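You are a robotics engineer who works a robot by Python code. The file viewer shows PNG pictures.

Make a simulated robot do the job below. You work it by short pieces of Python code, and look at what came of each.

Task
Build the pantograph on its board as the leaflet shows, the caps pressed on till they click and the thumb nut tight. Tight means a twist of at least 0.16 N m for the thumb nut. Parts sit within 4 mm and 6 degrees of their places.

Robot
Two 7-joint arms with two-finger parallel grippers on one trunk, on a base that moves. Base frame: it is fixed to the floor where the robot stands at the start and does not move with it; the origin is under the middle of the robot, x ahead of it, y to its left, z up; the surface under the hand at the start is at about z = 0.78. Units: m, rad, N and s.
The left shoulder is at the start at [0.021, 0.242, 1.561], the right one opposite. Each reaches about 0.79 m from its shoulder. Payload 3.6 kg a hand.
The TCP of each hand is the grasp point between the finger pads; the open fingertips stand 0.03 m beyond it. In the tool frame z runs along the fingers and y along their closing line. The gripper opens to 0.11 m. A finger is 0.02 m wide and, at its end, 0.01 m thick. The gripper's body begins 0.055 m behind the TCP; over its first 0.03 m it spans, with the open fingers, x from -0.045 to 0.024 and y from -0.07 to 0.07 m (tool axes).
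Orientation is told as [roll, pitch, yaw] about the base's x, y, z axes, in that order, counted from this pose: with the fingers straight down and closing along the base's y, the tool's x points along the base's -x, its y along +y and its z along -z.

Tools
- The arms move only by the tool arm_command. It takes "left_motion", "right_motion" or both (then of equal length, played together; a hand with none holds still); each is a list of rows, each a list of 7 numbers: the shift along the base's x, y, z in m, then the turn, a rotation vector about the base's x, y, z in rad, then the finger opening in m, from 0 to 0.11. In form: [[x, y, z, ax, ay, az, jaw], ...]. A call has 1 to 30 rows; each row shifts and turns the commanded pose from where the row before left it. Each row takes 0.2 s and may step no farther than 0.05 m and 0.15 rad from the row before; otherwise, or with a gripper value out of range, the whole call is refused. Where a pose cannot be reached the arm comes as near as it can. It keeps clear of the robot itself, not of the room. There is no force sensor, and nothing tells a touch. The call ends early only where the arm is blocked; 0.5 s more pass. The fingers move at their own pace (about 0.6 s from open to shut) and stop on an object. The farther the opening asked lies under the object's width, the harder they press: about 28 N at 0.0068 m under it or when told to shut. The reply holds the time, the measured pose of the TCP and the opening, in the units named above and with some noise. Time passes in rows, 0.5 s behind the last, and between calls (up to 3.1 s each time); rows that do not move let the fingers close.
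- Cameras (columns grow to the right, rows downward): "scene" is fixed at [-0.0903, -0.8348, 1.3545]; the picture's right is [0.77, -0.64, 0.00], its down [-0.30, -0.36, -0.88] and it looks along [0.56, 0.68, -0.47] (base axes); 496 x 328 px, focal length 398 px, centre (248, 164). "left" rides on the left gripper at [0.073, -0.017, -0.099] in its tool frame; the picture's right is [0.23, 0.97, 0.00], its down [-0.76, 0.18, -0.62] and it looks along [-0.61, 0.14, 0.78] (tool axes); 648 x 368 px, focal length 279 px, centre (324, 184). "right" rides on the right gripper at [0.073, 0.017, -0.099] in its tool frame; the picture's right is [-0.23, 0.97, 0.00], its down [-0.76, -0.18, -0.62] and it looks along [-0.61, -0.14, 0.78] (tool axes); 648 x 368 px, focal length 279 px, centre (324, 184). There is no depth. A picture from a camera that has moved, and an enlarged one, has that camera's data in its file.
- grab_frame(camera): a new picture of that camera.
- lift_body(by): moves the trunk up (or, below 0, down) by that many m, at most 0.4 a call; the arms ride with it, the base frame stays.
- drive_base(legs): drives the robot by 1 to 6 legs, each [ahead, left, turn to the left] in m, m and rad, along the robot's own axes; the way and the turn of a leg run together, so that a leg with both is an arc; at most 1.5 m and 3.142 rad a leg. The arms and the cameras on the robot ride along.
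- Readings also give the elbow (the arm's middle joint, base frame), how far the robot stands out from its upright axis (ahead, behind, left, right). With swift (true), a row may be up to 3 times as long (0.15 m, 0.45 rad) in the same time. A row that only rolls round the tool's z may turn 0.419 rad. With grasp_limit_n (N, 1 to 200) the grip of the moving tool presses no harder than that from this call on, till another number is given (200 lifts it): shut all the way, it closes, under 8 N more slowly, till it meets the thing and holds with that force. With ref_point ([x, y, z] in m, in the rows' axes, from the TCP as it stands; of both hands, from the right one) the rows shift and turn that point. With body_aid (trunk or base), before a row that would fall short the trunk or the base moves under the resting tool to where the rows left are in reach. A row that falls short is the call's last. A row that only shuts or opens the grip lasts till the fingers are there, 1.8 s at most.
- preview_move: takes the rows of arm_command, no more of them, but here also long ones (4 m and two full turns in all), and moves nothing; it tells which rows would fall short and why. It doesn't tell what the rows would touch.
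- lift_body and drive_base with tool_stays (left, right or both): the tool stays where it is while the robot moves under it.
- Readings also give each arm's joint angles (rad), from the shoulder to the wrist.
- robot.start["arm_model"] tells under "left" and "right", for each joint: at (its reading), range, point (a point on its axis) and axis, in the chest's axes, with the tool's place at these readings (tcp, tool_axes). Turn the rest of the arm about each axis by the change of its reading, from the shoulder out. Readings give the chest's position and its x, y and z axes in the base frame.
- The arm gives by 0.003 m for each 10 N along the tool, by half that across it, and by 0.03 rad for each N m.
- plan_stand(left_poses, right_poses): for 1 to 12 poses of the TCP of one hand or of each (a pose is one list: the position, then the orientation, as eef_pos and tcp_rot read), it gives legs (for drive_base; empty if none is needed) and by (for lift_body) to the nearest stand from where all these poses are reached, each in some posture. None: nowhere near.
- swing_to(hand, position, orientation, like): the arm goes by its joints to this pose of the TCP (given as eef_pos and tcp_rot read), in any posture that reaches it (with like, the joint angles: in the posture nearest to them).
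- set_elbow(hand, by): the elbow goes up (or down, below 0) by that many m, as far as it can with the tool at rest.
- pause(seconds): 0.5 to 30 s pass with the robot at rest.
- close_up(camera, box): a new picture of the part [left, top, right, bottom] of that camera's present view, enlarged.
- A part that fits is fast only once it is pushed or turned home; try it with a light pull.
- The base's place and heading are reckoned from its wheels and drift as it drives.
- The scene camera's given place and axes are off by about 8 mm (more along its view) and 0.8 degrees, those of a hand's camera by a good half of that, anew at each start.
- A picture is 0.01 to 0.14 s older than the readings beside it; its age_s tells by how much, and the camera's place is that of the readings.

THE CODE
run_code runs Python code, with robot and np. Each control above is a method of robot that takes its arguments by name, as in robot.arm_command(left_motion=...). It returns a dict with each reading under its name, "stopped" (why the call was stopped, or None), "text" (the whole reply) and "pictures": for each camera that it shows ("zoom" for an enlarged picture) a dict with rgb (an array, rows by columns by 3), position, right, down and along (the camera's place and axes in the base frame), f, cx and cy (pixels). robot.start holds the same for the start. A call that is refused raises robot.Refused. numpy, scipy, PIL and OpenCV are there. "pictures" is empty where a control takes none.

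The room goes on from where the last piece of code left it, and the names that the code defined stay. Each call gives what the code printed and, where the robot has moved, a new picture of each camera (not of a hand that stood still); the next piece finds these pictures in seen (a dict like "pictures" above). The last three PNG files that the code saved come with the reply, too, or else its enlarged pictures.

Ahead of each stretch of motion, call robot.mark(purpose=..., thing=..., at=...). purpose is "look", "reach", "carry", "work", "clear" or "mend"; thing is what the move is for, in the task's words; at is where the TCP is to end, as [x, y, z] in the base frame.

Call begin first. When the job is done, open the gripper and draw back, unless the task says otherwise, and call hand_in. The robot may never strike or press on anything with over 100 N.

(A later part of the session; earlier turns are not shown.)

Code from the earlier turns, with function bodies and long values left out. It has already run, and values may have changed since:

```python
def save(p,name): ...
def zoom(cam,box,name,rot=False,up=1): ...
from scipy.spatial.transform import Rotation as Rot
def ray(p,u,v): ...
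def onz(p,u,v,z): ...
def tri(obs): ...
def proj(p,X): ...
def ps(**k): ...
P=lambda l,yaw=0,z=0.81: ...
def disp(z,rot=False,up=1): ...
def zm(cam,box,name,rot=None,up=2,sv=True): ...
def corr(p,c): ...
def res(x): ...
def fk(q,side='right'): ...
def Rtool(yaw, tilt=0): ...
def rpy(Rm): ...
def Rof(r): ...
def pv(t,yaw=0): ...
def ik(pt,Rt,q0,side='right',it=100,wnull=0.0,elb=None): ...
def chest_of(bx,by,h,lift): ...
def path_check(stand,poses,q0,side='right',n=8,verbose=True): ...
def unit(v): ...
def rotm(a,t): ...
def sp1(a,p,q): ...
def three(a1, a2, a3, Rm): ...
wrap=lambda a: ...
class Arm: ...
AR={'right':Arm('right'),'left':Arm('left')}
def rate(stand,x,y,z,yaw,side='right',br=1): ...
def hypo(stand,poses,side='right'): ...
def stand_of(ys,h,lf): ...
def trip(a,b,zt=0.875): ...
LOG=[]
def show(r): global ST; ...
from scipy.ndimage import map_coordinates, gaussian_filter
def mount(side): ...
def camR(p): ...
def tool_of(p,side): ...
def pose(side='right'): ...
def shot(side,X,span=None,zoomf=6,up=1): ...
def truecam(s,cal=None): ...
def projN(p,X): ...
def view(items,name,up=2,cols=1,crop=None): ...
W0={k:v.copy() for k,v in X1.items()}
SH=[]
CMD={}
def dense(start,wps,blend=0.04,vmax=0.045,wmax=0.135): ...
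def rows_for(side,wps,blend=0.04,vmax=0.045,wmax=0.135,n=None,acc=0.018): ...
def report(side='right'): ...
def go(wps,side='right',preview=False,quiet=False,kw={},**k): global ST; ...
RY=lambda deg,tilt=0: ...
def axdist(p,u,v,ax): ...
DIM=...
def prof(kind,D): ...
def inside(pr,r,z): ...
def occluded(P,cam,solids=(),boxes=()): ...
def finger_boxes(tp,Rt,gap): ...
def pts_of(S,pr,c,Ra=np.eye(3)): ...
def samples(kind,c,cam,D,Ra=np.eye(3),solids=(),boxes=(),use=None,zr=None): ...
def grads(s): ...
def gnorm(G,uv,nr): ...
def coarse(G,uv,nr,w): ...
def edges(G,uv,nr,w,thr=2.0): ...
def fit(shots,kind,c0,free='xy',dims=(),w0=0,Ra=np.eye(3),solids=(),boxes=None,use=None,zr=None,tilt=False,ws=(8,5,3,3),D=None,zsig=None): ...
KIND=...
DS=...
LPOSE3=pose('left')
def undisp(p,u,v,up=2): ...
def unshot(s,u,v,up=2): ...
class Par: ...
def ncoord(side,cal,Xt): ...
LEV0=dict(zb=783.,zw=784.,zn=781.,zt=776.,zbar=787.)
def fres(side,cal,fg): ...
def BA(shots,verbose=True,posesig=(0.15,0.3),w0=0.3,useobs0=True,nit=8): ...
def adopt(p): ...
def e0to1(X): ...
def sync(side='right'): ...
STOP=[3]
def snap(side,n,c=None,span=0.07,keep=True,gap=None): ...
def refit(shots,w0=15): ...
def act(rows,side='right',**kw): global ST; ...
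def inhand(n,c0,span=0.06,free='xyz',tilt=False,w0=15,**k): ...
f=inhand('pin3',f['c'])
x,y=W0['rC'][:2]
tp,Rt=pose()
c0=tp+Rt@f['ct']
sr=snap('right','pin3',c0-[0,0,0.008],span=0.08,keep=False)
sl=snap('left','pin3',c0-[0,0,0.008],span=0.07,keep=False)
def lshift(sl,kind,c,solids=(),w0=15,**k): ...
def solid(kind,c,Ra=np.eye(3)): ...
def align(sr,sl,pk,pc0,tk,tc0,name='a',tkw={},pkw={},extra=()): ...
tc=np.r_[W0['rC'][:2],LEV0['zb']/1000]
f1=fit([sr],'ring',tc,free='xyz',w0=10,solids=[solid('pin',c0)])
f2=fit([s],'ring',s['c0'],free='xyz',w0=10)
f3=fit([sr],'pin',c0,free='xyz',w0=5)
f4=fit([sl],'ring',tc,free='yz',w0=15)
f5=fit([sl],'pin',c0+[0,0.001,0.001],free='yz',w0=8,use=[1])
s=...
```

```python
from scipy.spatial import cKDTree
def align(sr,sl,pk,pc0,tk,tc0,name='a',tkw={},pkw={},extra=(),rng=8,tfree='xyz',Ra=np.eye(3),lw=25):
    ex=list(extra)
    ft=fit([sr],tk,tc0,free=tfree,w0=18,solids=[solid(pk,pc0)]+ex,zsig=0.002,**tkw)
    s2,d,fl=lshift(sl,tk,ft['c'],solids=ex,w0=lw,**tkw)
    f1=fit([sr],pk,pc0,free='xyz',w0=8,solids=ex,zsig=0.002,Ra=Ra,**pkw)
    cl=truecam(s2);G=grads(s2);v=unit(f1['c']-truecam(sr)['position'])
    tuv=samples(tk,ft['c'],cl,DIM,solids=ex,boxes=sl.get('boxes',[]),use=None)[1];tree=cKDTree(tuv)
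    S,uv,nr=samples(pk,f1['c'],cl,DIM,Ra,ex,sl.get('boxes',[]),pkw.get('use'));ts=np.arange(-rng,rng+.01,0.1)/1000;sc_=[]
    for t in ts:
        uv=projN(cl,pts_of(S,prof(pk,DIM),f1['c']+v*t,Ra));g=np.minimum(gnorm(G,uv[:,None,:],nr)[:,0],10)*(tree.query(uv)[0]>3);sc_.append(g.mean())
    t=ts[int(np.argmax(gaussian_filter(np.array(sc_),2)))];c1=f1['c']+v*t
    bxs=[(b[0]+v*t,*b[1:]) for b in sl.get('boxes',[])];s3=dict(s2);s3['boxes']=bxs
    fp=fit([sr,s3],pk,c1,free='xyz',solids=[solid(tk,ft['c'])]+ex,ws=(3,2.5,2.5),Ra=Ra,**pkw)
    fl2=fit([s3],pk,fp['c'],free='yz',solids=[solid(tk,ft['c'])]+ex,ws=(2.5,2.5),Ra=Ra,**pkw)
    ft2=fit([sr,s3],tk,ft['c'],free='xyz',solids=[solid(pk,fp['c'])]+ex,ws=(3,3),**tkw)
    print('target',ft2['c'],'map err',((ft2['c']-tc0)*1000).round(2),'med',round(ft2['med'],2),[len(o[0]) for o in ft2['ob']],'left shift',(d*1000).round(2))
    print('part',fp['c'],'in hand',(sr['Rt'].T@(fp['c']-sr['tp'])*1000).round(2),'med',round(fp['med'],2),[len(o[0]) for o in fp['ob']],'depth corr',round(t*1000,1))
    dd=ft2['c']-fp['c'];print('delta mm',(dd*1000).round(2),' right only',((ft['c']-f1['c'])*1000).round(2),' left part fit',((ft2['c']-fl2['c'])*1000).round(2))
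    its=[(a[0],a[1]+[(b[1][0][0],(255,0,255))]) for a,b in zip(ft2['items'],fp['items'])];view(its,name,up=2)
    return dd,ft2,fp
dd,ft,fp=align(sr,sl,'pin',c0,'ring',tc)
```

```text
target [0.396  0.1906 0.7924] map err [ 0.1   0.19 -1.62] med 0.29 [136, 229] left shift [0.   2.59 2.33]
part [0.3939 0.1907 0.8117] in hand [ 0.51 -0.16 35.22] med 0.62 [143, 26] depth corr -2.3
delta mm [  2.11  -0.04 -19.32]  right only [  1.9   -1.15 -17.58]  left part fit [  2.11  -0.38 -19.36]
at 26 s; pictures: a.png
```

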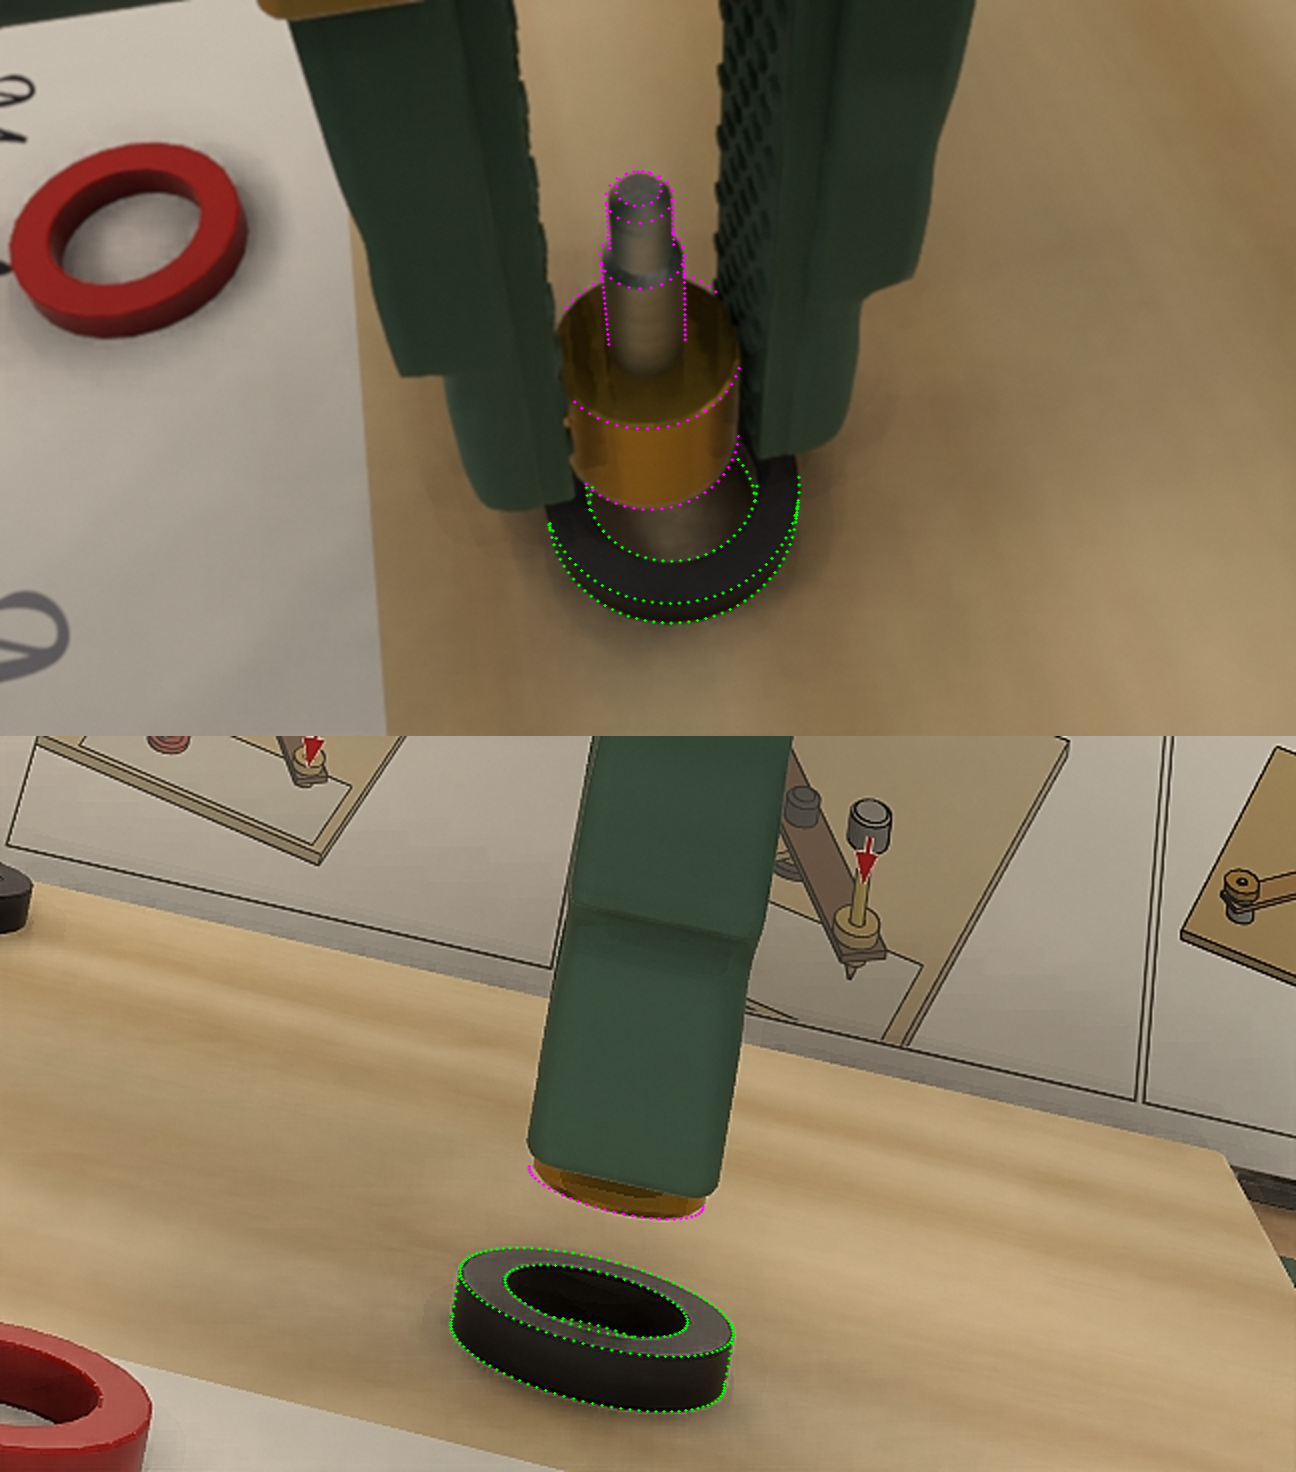

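```python
def place_to(cw,ct,Rn,jaw=None,vmax=0.008,via=None,**k):
    """move so that the held part's reference (ct, tool frame) comes to cw"""
    wps=[(np.array(v)-Rn@ct,Rn,CMD['right'][2]) for v in (via or [])]+[(np.array(cw)-Rn@ct,Rn,CMD['right'][2] if jaw is None else jaw)]
    return go(wps,vmax=vmax,blend=0.003,acc=0.006,**k)
tp,Rt=sync();ct=Rt.T@(fp['c']-tp);tgt=ft['c']+[0,-0.00015,0]
place_to(tgt+[0,0,0.008],ct,RY(90))
def two(n,c0,span=0.07,dz=-0.006):
    STOP[0]+=1
    return snap('right',n,c0+[0,0,dz],span=span,keep=False),snap('left',n,c0+[0,0,dz],span=span,keep=False)
tp,Rt=pose();c0=tp+Rt@ct;sr,sl=two('pin3',c0)
dd,ft,fp=align(sr,sl,'pin',c0,'ring',ft['c'],rng=4)
```

```text
t 27.3 rows 3 gap 0.019 q [0.838, -0.318, 0.583, 1.656, 1.332, 2.716, 1.14] el [0.2119, -0.0014, 0.9205] chest [0.0109, -0.192, 1.1514]
right at [0.3979 0.192  0.8364] rpy [-0.07 -0.1  89.88] err mm [2.04 1.06 0.78] err mrad [ 1.8 -1.3 -2.2]
target [0.3966 0.1922 0.7929] map err [0.63 1.55 0.53] med 0.37 [80, 183] left shift [0.   1.02 1.56]
part [0.3979 0.1913 0.8011] in hand [ 0.77  0.   35.25] med 0.67 [145, 27] depth corr -3.0
delta mm [-1.3   0.85 -8.22]  right only [-1.55 -0.54 -6.12]  left part fit [-1.3   1.37 -8.24]
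at 27 s; pictures: scene, right, a.png
```

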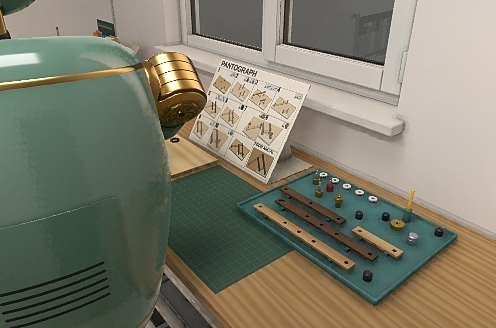

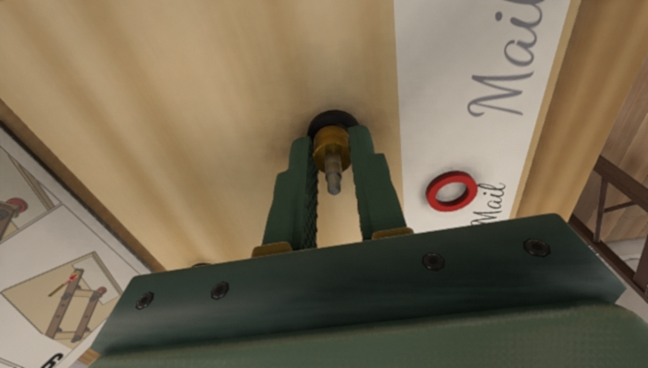

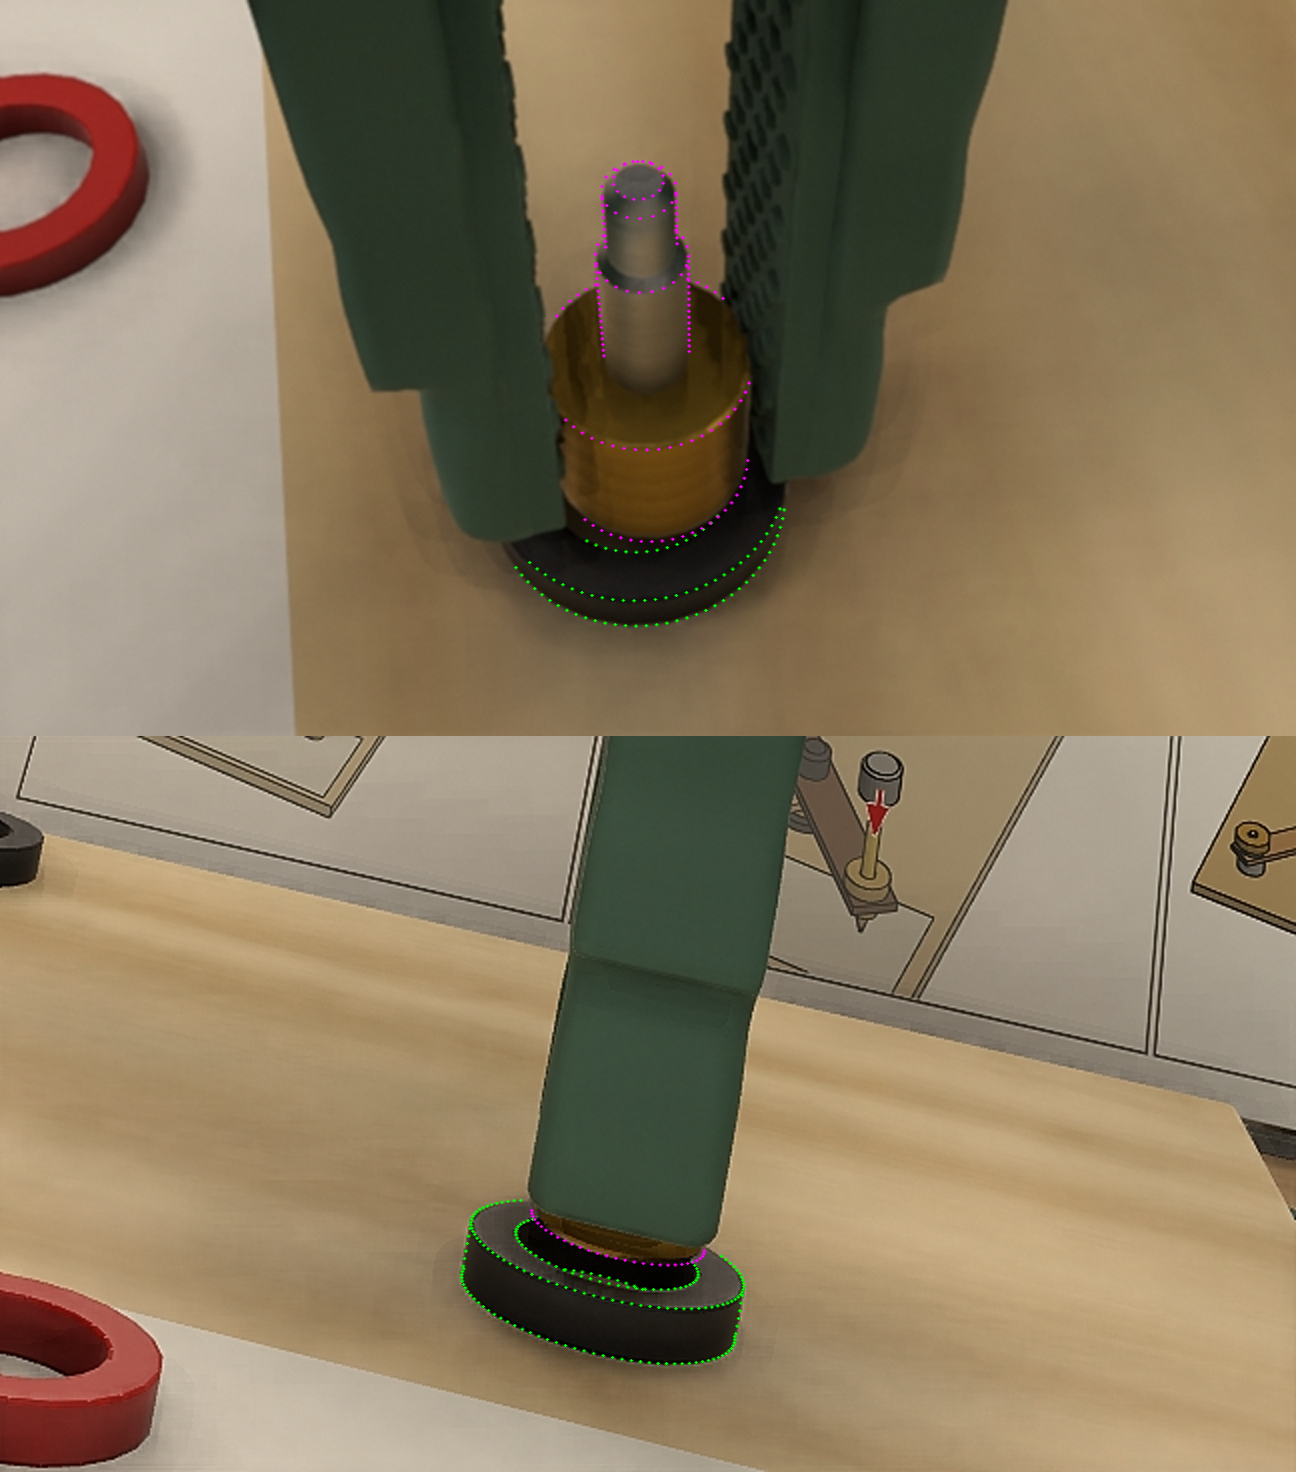

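```python
for s in SH:
    if s['side']=='left' and s['name']=='rA': print('left stop',s['stop'],s['tp'],rpy(s['Rt']))
print('left now',sl['tp'],rpy(sl['Rt']))
for l in LOG[3:]:
    ch=np.array(l['chest position']);Rc=np.array(l['chest axes']).T
    p,Rm,_,_=fk(l['right_joint angles'])
    print(l['time'],'R',l['right_eef_pos'],l['right_tcp_rot'],'fk',ch+Rc@p,'L',l['left_eef_pos'],l['left_tcp_rot'],'chest',ch,l['robot x, y, heading'])
print(ST['pictures'].keys()); 
for k,p in ST['pictures'].items():
    if k!='scene': print(k,tool_of(p,k)[0],p['age_s'])
print(tool_of(seen['right'],'right')[0],seen['right']['age_s'])
print(pose()[0])
```

```text
left stop 1 [0.0126 0.0921 1.1275] [-0.0009  0.0002  1.3865]
left stop 3 [0.1297 0.2166 0.9331] [ 0.0017 -0.9953 -0.0037]
left stop 5 [0.1311 0.2182 0.9328] [ 0.0018 -0.9942 -0.0002]
left now [0.1311 0.218  0.9328] [ 0.0016 -0.9944 -0.0001]
16.7 R [0.6714, -0.4854, 0.9341] [-0.002, -0.001, -0.348] fk [ 0.671  -0.4855  0.9334] L [0.1308, 0.2165, 0.9326] [0.002, -0.993, -0.004] chest [ 0.0117 -0.1917  1.1517] [-0.0035, -0.2594, 1.38]
20.1 R [0.7042, -0.5041, 0.8214] [0.003, -0.002, 0.961] fk [ 0.7047 -0.5048  0.8222] L [0.1312, 0.2161, 0.9318] [0.001, -0.996, -0.002] chest [ 0.0112 -0.1921  1.1509] [-0.0035, -0.2594, 1.38]
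21.5 R [0.7019, -0.5036, 0.8251] [0.001, -0.002, 0.961] fk [ 0.7019 -0.5049  0.8264] L [0.1318, 0.2162, 0.9329] [0.001, -0.995, -0.001] chest [ 0.0113 -0.192   1.1505] [-0.0035, -0.2594, 1.38]
26.3 R [0.3954, 0.1913, 0.848] [0.002, 0.006, 1.572] fk [0.395  0.1906 0.8489] L [0.1315, 0.2165, 0.9329] [0.0, -0.994, -0.002] chest [ 0.011  -0.192   1.1514] [-0.0035, -0.2594, 1.38]
27.3 R [0.3983, 0.1903, 0.8363] [-0.002, 0.0, 1.569] fk [0.3981 0.19   0.8382] L [0.1316, 0.2164, 0.9329] [0.0, -0.994, -0.002] chest [ 0.0109 -0.192   1.1514] [-0.0035, -0.2594, 1.38]
dict_keys([])
[0.3979 0.192  0.8364] 0.033
[0.3979 0.192  0.8364]
at 27 s; pictures: none, as the robot has not moved
```

```python
sync()
act([[-0.0013,0.0011,-0.001,0,0,0,0.015]])
tp,Rt=pose();c0=tp+Rt@(sr['Rt'].T@(fp['c']-sr['tp']));sr,sl=two('pin3',c0)
dd,ft,fp=align(sr,sl,'pin',c0,'ring',ft['c'],rng=4);print(ST['right_eef_pos'])
```

```text
t 28.2 gap 0.019 q [0.834, -0.318, 0.574, 1.653, 1.337, 2.716, 1.15] el [0.2089, -0.0037, 0.9236]
right at [0.3965 0.192  0.8354] rpy [-0.17  0.03 89.98] err mm [-0.07 -1.1   0.05] err mrad [-2.4 -1.7  1.9]
target [0.3972 0.1907 0.7925] map err [ 0.57 -1.51 -0.37] med 0.4 [100, 178] left shift [0.   2.45 1.79]
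part [0.3965 0.1912 0.8002] in hand [ 0.77  0.07 35.24] med 0.66 [150, 29] depth corr -3.1
delta mm [ 0.65 -0.58 -7.65]  right only [ 0.42 -2.07 -5.51]  left part fit [ 0.65 -1.02 -7.69]
[0.3961, 0.1922, 0.8364]
at 28 s; pictures: scene, a.png
```

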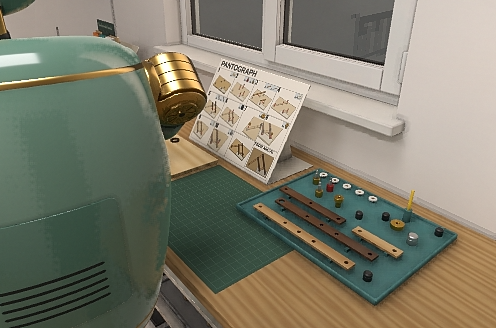

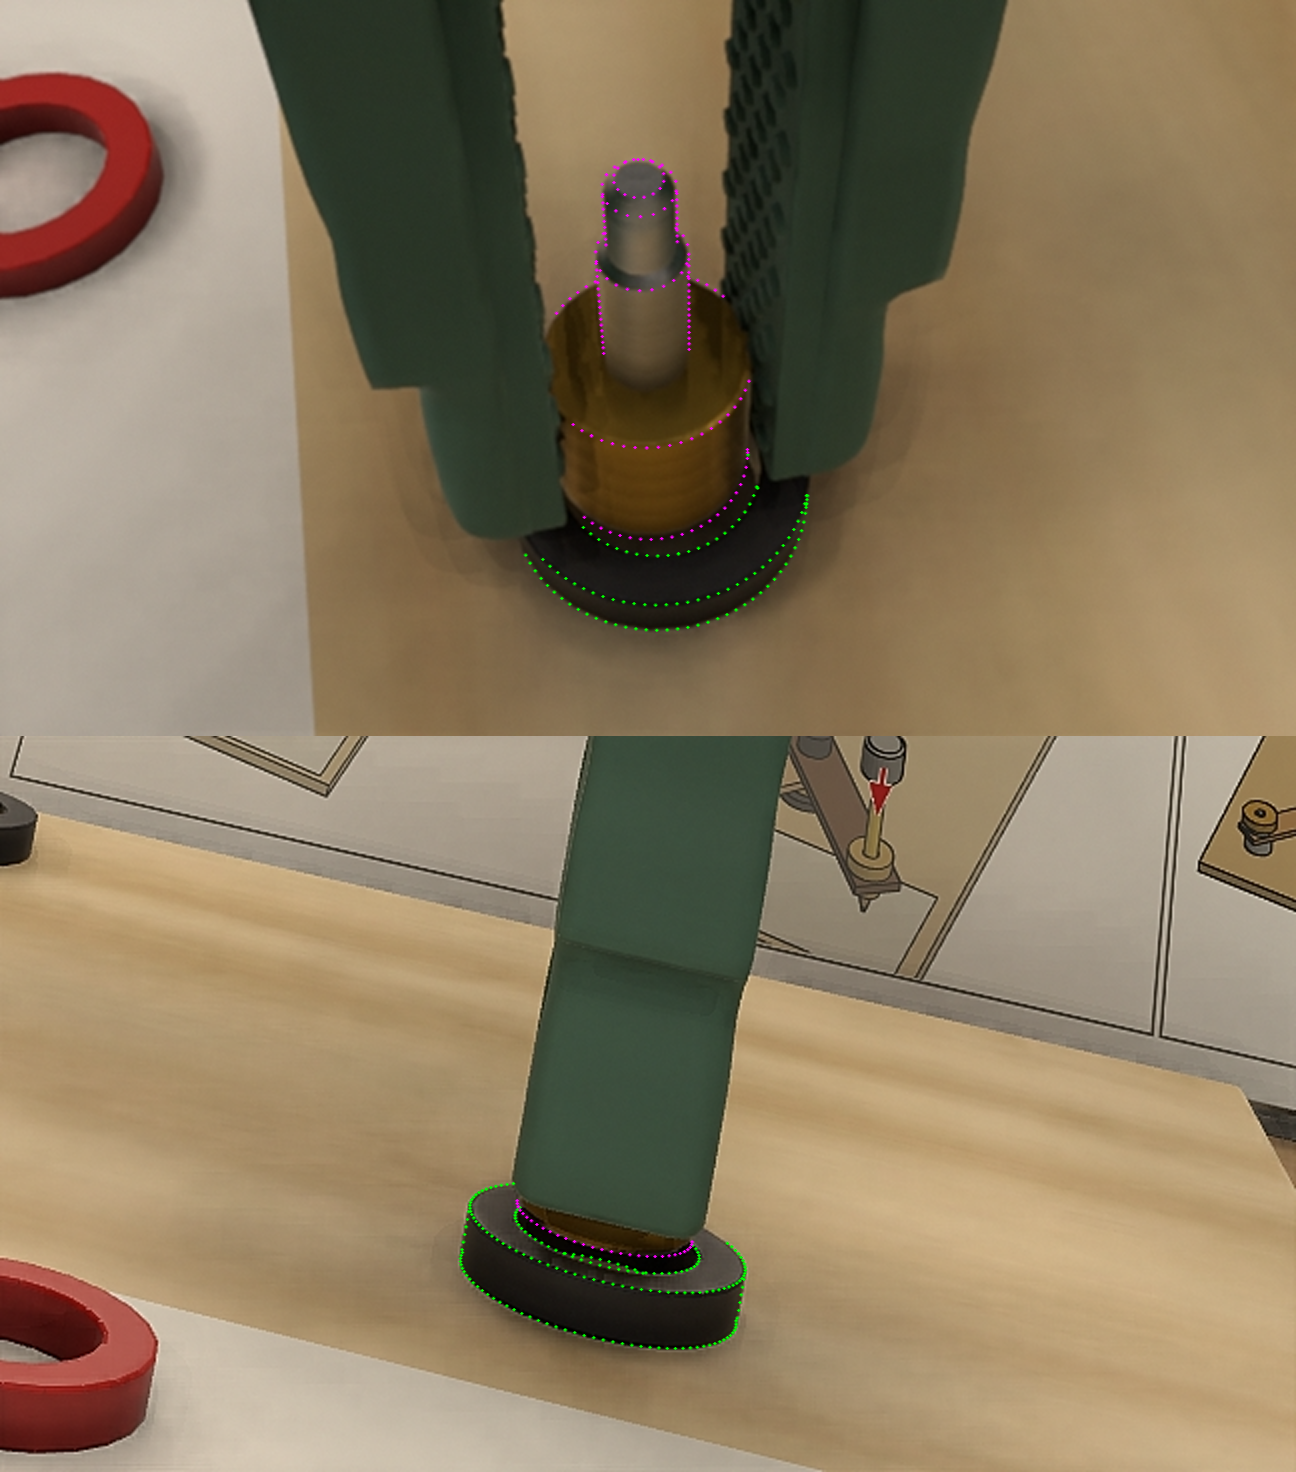

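```python
sync()
act([[0.0005,-0.00055,-0.0005,0,0,0,0.015],[0,0,-0.002,0,0,0,0.015],[0,0,-0.002,0,0,0,0.015],[0,0,-0.002,0,0,0,0.015]])
def look2(n,c,span=0.06,name='a'):
    sr,sl=two(n,c,span=span,dz=0);view([(sr,[]),(sl,[])],name,up=2);return sr,sl
sr,sl=look2('pin3',ft['c']-[0,0,0.01]);print(ST['right_eef_pos'])
```

```text
t 29.3 gap 0.019 q [0.817, -0.305, 0.56, 1.651, 1.372, 2.707, 1.173] el [0.2109, -0.0101, 0.919]
right at [0.3963 0.1906 0.83  ] rpy [-0.16 -0.19 89.95] err mm [-0.68 -0.88  1.08] err mrad [ 3.8  0.2 -0.6]
[0.3969, 0.1913, 0.8303]
at 29 s; pictures: scene, right, a.png
```

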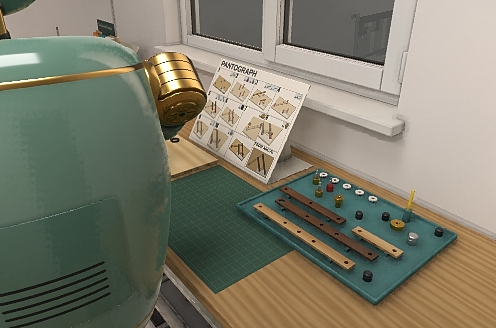

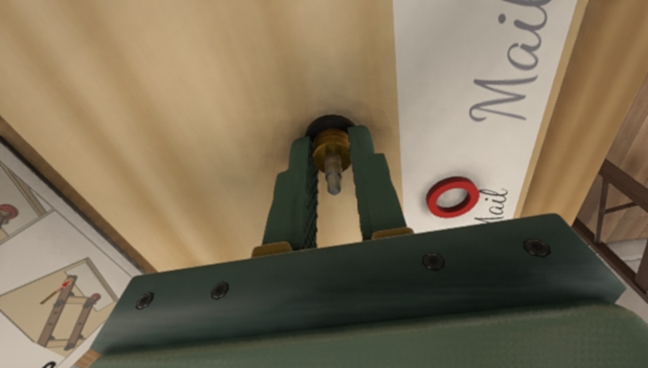

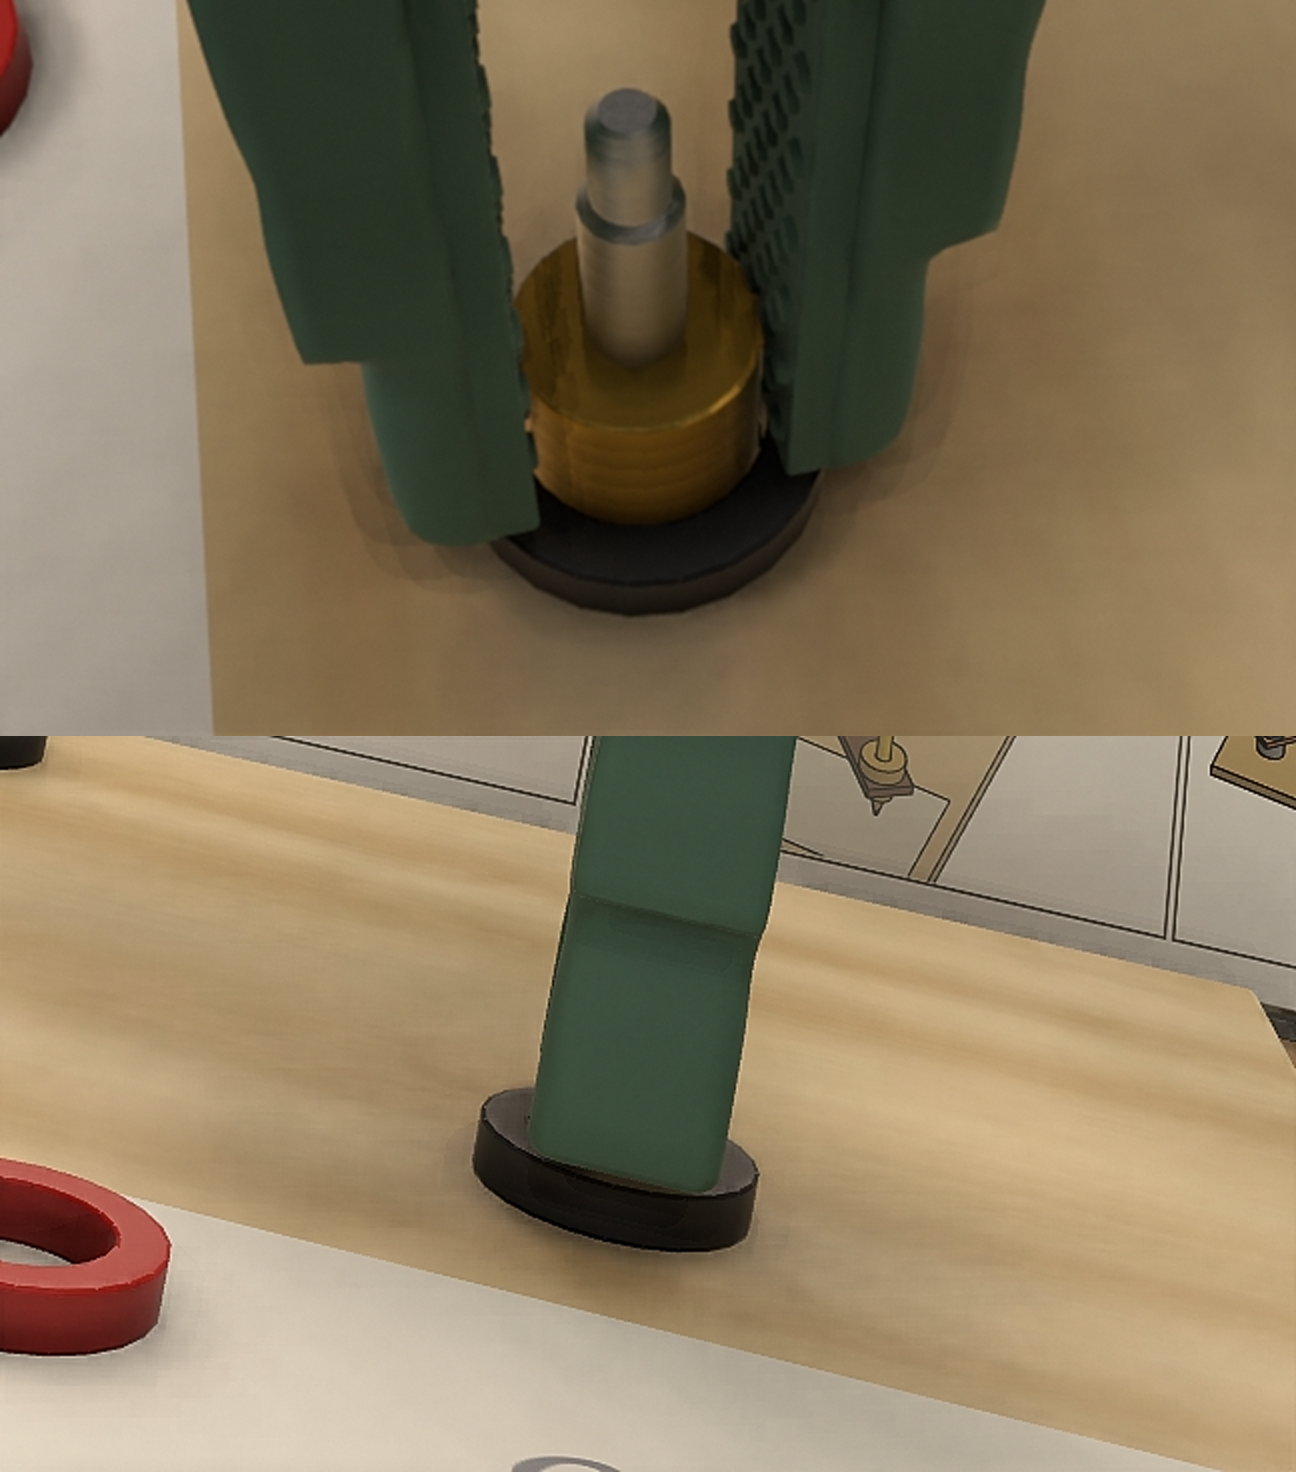

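```python
CMD['right'][0]=CMD['right'][0]+np.array([-0.57,-0.32,-0.13])/1000
def sync(side='right'):
    p,Rm=pose(side);R2=Rof(ST[side+'_tcp_rot'])
    CMD[side][1]=Rot.from_matrix(np.array([Rm,R2])).mean().as_matrix();return p,Rm
act([[0,0,-0.0015,0,0,0,0.015],[0,0,0,0,0,0,0.032]])
tp=CMD['right'][0].copy();x,y=W0['pinR'][:2]+[-0.001,0]
robot.mark(purpose='reach',thing='red pin',at=[x,y,0.8235])
go([([tp[0],tp[1],0.885],RY(90),0.032),([0.545,0.02,0.89],RY(72),0.032),([0.60,-0.17,0.89],RY(55),0.032),([x,y,0.885],RY(40),0.032),([x,y,0.8235],RY(40),0.032)],blend=[0.02,0.1,0.08,0.02],vmax=[0.045]*4+[0.03])
def see(n,free='xyz',span=0.07,w0=30,c=None,**k):
    s=snap('right',n,c,span=span);f=fit([s],KIND[n],s['c0'],free=free,w0=w0,zsig=0.001 if 'z' in free else None,**k);s['fit']=f
    f['ct']=s['Rt'].T@(f['c']-s['tp']);f['rel']=f['c']-s['tp']
    print(n,f['c'],'map err',((f['c']-s['c0'])*1000).round(2),'rel to tcp',(f['rel']*1000).round(2),'med',round(f['med'],2),f['n']);return f
STOP[0]+=1;its=[];FF={}
for n in['pinR','pin1','pin2','bush']:
    FF[n]=see(n);its+=FF[n]['items']
s=snap('left','pin3',np.r_[W0['rC'][:2],0.794],keep=False);f=fit([s],'pin',s['c0'],free='yz',w0=25,solids=[solid('ring',s['c0'])],dims=DS['pin'],zr=(0.802,1));print({d:round(f['D'][d],2) for d in DS['pin']},f['c'])
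view(its+f['items'],'a',up=1,cols=2)
```

```text
t 30.0 gap 0.0321 q [0.81, -0.3, 0.555, 1.649, 1.382, 2.704, 1.182] el [0.2138, -0.0111, 0.9165]
right at [0.3964 0.1906 0.8283] rpy [-0.16  0.   89.97] err mm [-0.03 -0.58  1.07] err mrad [ 0.6  0.2 -0.3]
t 34.7 rows 18 gap 0.0318 q [0.934, 0.532, 1.737, 1.587, 1.429, 2.323, 0.885] el [0.4658, -0.0874, 0.9597] chest [0.0116, -0.1927, 1.1514]
right at [ 0.6955 -0.2463  0.8239] rpy [ 0.07 -0.38 40.37] err mm [1.04 1.16 0.37] err mrad [ 5.2 -4.3  6.5]
pinR [ 0.6961 -0.2463  0.7853] map err [0.63 1.16 0.3 ] rel to tcp [  0.6    0.   -38.56] med 0.47 211
numpy/_core/fromnumeric.py:3860: RuntimeWarning: Mean of empty slice.
  return _methods._mean(a, axis=axis, dtype=dtype,
numpy/_core/_methods.py:144: RuntimeWarning: invalid value encountered in scalar divide
  ret = ret.dtype.type(ret / rcount)
pin1 [ 0.6965 -0.1961  0.785 ] map err [0. 0. 0.] rel to tcp [  0.98  50.24 -38.86] med nan 0
pin2 [ 0.651  -0.2458  0.7847] map err [-0.43  0.78 -0.33] rel to tcp [-44.59   0.58 -39.19] med 0.41 206
bush [ 0.6481 -0.3092  0.7931] map err [-1.05  2.78  8.05] rel to tcp [-47.44 -62.9  -30.81] med 0.35 61
{'pin_r': np.float64(9.81), 'pin_h': np.float64(17.74), 'pin_rs': np.float64(3.92), 'pin_zs': np.float64(34.39), 'pin_rt': np.float64(2.9), 'pin_zt': np.float64(44.51)} [0.3959 0.1928 0.7949]
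at 35 s; pictures: scene, right, a.png
```

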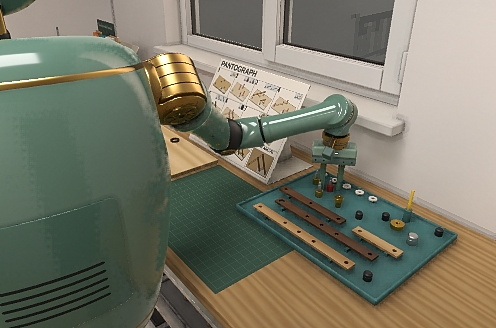

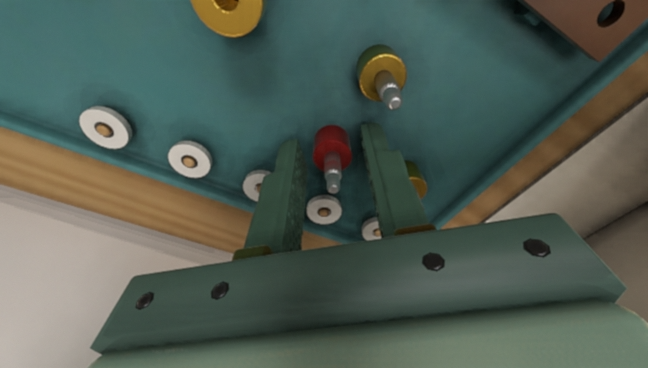

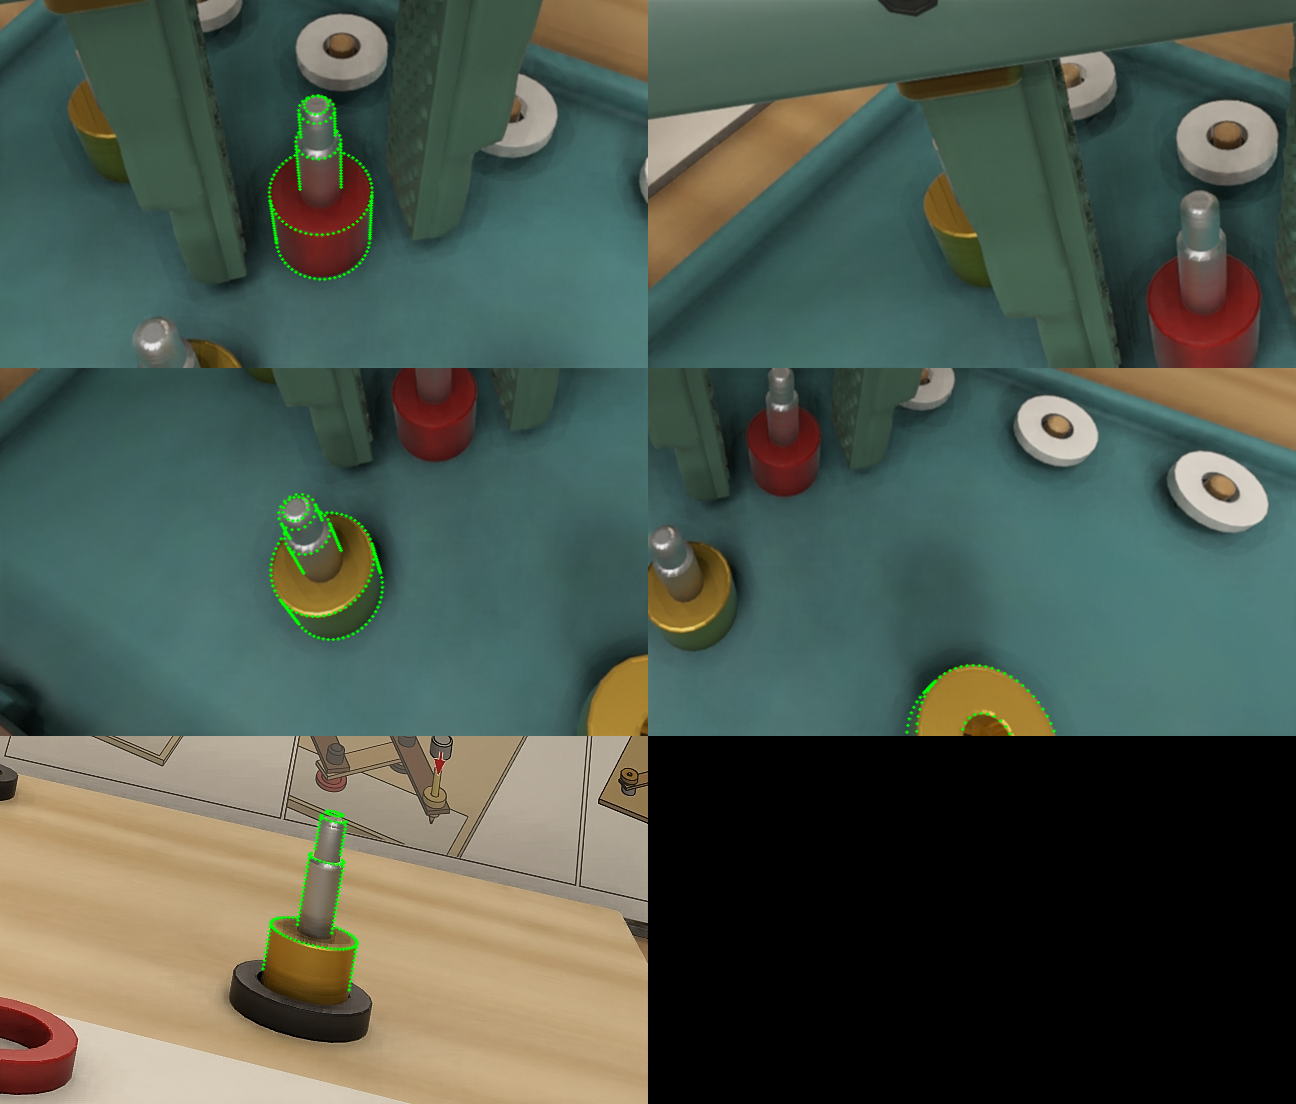

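```python
SH[:]=[s for s in SH if not(s['stop']==STOP[0] and s['name'] in('pin1','bush'))]
DIM.update(pin_r=9.9,pin_h=17.8,pin_zs=34.2,pin_zt=44.2,pin_rs=3.96,pin_rt=2.97)
sync();ct=FF['pinR']['ct'].copy();ct[1]=0
act([[0,0,0,0,0,0,0.015]])
tp=CMD['right'][0].copy();x,y=W0['rR'][:2]+[0.0,0.0]
robot.mark(purpose='carry',thing='red pin',at=[x,y,0.83])
go([([tp[0],tp[1],0.89],RY(40),0.015),([0.60,-0.16,0.895],RY(55),0.015),([0.535,0.04,0.895],RY(72),0.015),([x,y,0.895],RY(90),0.015),([x,y,0.8395],RY(90),0.015)],blend=[0.02,0.08,0.1,0.025],vmax=[0.045]*4+[0.02])
tp,Rt=pose();c0=tp+Rt@ct;sr,sl=two('pinR',c0);LEV0['zb']=792.3
dd,ft,fp=align(sr,sl,'pin',c0,'ring',np.r_[W0['rR'][:2],0.7923],rng=5);print(ST['right_eef_pos'])
```

```text
t 35.6 gap 0.0186 q [0.934, 0.532, 1.737, 1.587, 1.428, 2.323, 0.888] el [0.4658, -0.0874, 0.9597]
right at [ 0.6955 -0.2482  0.8251] rpy [-0.   -0.3  40.19] err mm [ 1.03 -0.65  1.59] err mrad [-2.7 -0.9 -3.5]
20 rows; preview: right hand would fall short: row 16, 17 (row 16: joint 2, 3 at its end (1 is at the shoulder); short by 0.022 m and 0.017 rad; another posture of the arm reaches the last pose; with body_aid the robot looks for a place from which the rows are in reach)
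target [0.329  0.2482 0.7923] map err [0. 0. 0.] med nan [0, 0] left shift [0. 0. 0.]
part [ 0.6961 -0.2479  0.7864] in hand [-0.37 -0.16 38.73] med 0.49 [139, 45] depth corr -1.3
delta mm [-367.06  496.15    5.94]  right only [-368.13  495.5     7.37]  left part fit [-367.06  496.7     5.93]
[0.6972, -0.2479, 0.8255]
at 36 s; pictures: scene, right, a.png
```

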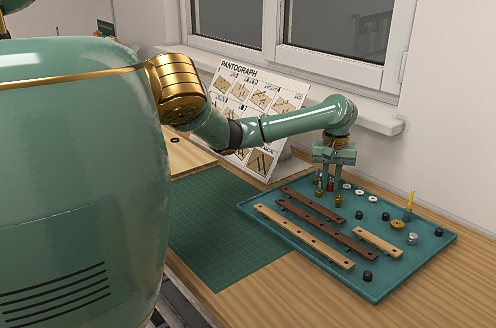

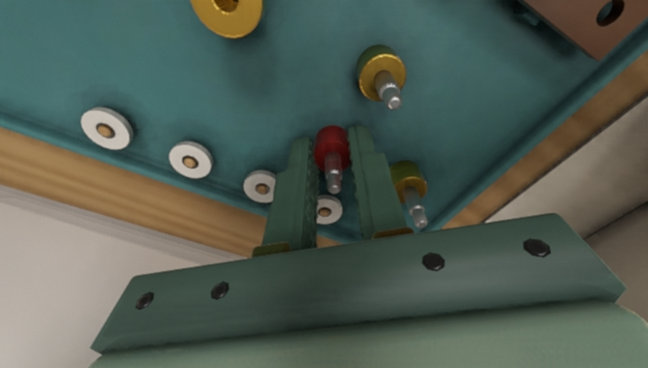

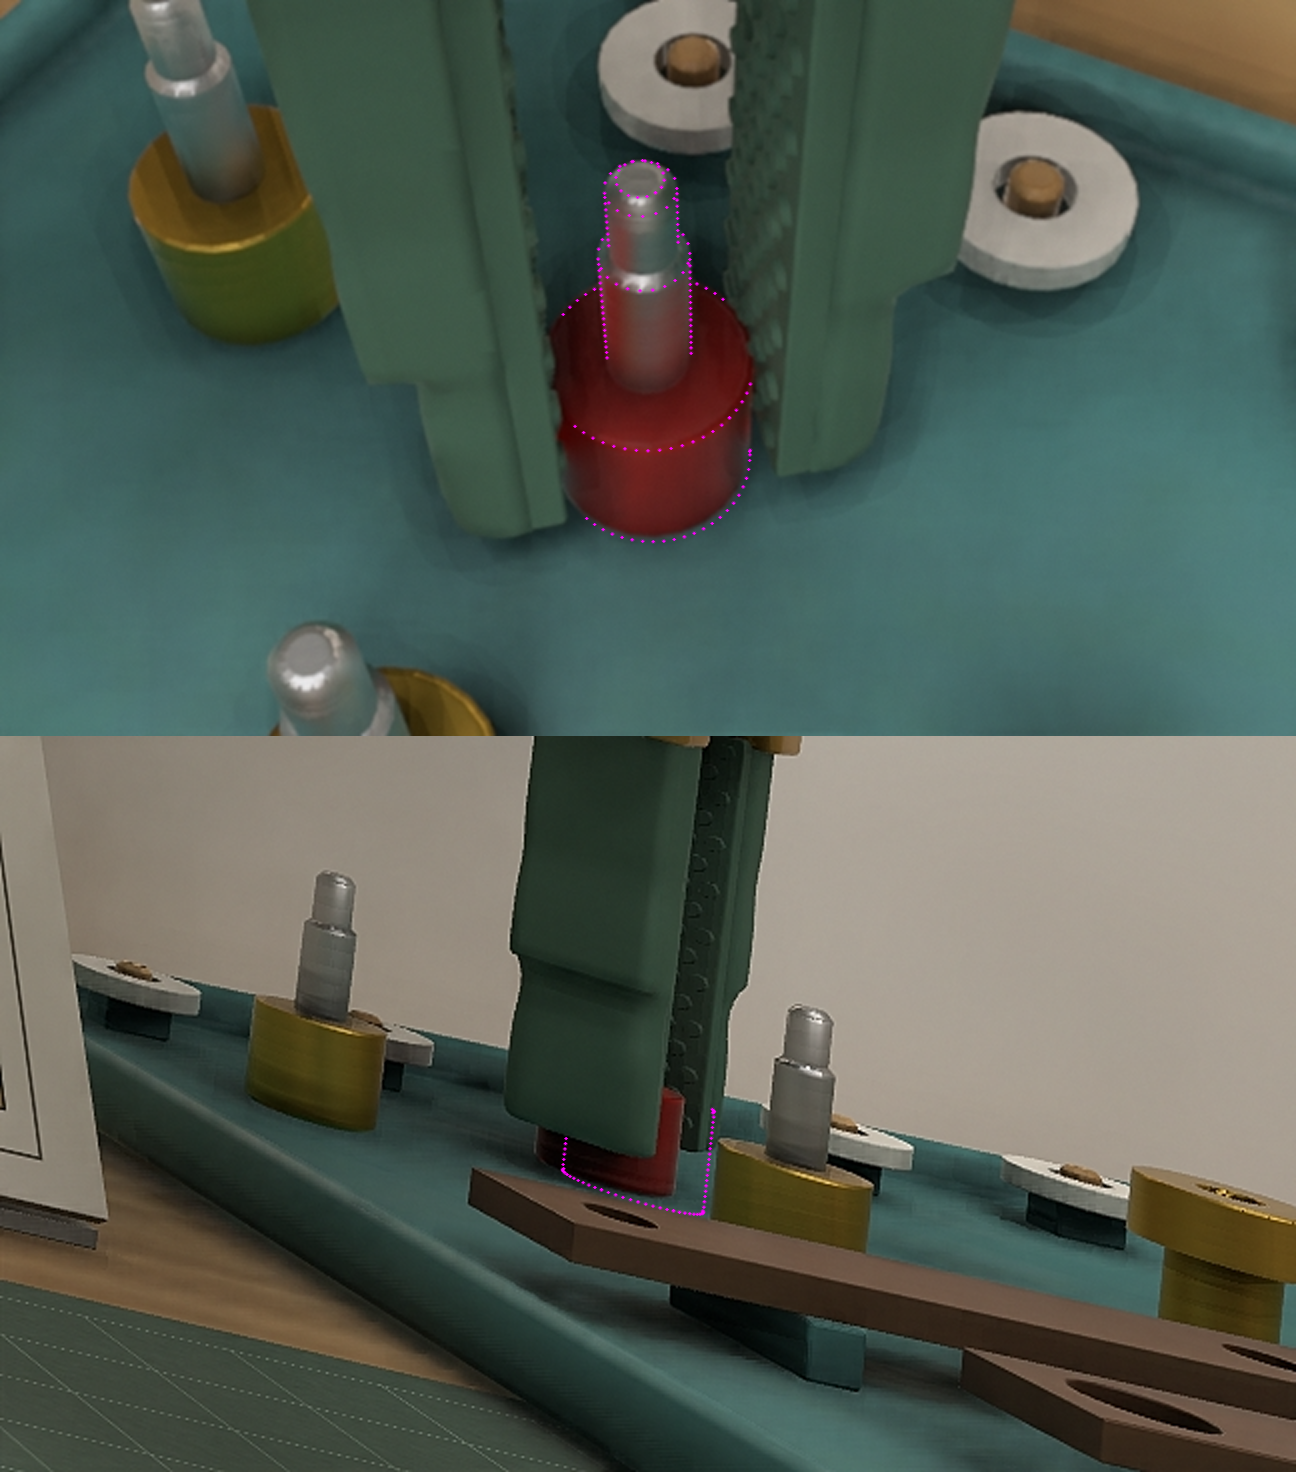

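```python
PS=np.radians(np.arange(-150,151,6))
def chest_now(dy=0,dx=0,dz=0):
    l=LOG[-1];return np.array(l['chest position'])+[dx,dy,dz],np.array(l['chest axes']).T
def fmap(wps,dy=0,dz=0,n=3,br=1,mg=0.03):
    c,Rc=chest_now(dy,0,dz);Rc=Rot.from_matrix(Rc).as_matrix();W=np.array(wps,float)
    print(' '*34+''.join('|' if round(np.degrees(p))%30==0 else ' ' for p in PS),'(-150..150)')
    for u in np.linspace(0,len(W)-1,n*(len(W)-1)+1):
        w=np.array([np.interp(u,range(len(W)),W[:,k]) for k in range(W.shape[1])]);row=[' ']*len(PS)
        for p,q,e,m_ in AR['right'].all(Rc.T@(w[:3]-c),Rc.T@RY(*w[3:]),PS):
            if q[5]*br>0 and m_>mg:
                i=int(np.argmin(np.abs(PS-p)));ch=('#' if q[4]>0 else 'o') if q[1]<1.57 else '+'
                if row[i] in' +': row[i]=ch
        print(f'{w[0]:.3f} {w[1]:6.3f} {w[2]:.3f} yaw {w[3]:4.0f}    '[:33].ljust(34)+''.join(row))
path=[[0.696,-0.247,0.825,40,0],[0.696,-0.247,0.89,40,0],[0.60,-0.16,0.895,55,0],[0.535,0.04,0.895,72,0],[0.329,0.248,0.895,90,0],[0.329,0.248,0.83,90,0]]
fmap(path);fmap(path,br=-1)
```

```text
|    |    |    |    |    |    |    |    |    |    | (-150..150)
0.696 -0.247 0.825 yaw   40       ++++++++++++ooooo    ###       ####################
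0.696 -0.247 0.847 yaw   40       ++++++++++++ooooo    #          ###################
0.696 -0.247 0.868 yaw   40       +++++++++++++oooo   #            ##################
0.696 -0.247 0.890 yaw   40       +++++++++++++oooo                 #################
0.664 -0.218 0.892 yaw   45       +++++ +++++++oooo  #               ################
0.632 -0.189 0.893 yaw   50       ++       ++++ooo                   ################
0.600 -0.160 0.895 yaw   55                  ++ooo                    ###############
0.578 -0.093 0.895 yaw   61                   oooo                    ###############
0.557 -0.027 0.895 yaw   66         +++++      ooo                   ################
0.535  0.040 0.895 yaw   72          ++++      ooo                   ################
0.466  0.109 0.895 yaw   78       +++++++ooo    o                   #           #####
0.398  0.179 0.895 yaw   84         ++oooooo    o                                    
0.329  0.248 0.895 yaw   90         oooooo      o   #                                
0.329  0.248 0.873 yaw   90         ooooooo     o    #                               
0.329  0.248 0.852 yaw   90         ooooooo     o    ###       ##                    
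0.329  0.248 0.830 yaw   90         ooooooo          #####   ####                    
                                  |    |    |    |    |    |    |    |    |    |    | (-150..150)
0.696 -0.247 0.825 yaw   40       ++++++++++++############       #####ooooooooooooooo
0.696 -0.247 0.847 yaw   40       ++++++++++++##########          ####ooooooooooooooo
0.696 -0.247 0.868 yaw   40       +++++++++++++########            ###ooooooooooooooo
0.696 -0.247 0.890 yaw   40       +++++++++++++#######              ##ooooooooooooooo
0.664 -0.218 0.892 yaw   45       +++++++++++++#######               #ooooooooooooooo
0.632 -0.189 0.893 yaw   50       +++++++++++++######                #ooooooooooooooo
0.600 -0.160 0.895 yaw   55       +++++++++++++######                 ooooooooooooooo
0.578 -0.093 0.895 yaw   61       ++++++++++++######                  ooooooooooooooo
0.557 -0.027 0.895 yaw   66       +++++++++++#######                 #ooooooooooooooo
0.535  0.040 0.895 yaw   72       ++++++++++########                 #ooooooooooooooo
0.466  0.109 0.895 yaw   78       +++++++###########                #           ooooo
0.398  0.179 0.895 yaw   84         ++##############                                 
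0.329  0.248 0.895 yaw   90         #################                                
0.329  0.248 0.873 yaw   90         ##################                               
0.329  0.248 0.852 yaw   90         ####################       ##                    
0.329  0.248 0.830 yaw   90         ######################   ####
at 36 s; pictures: none, as the robot has not moved
```

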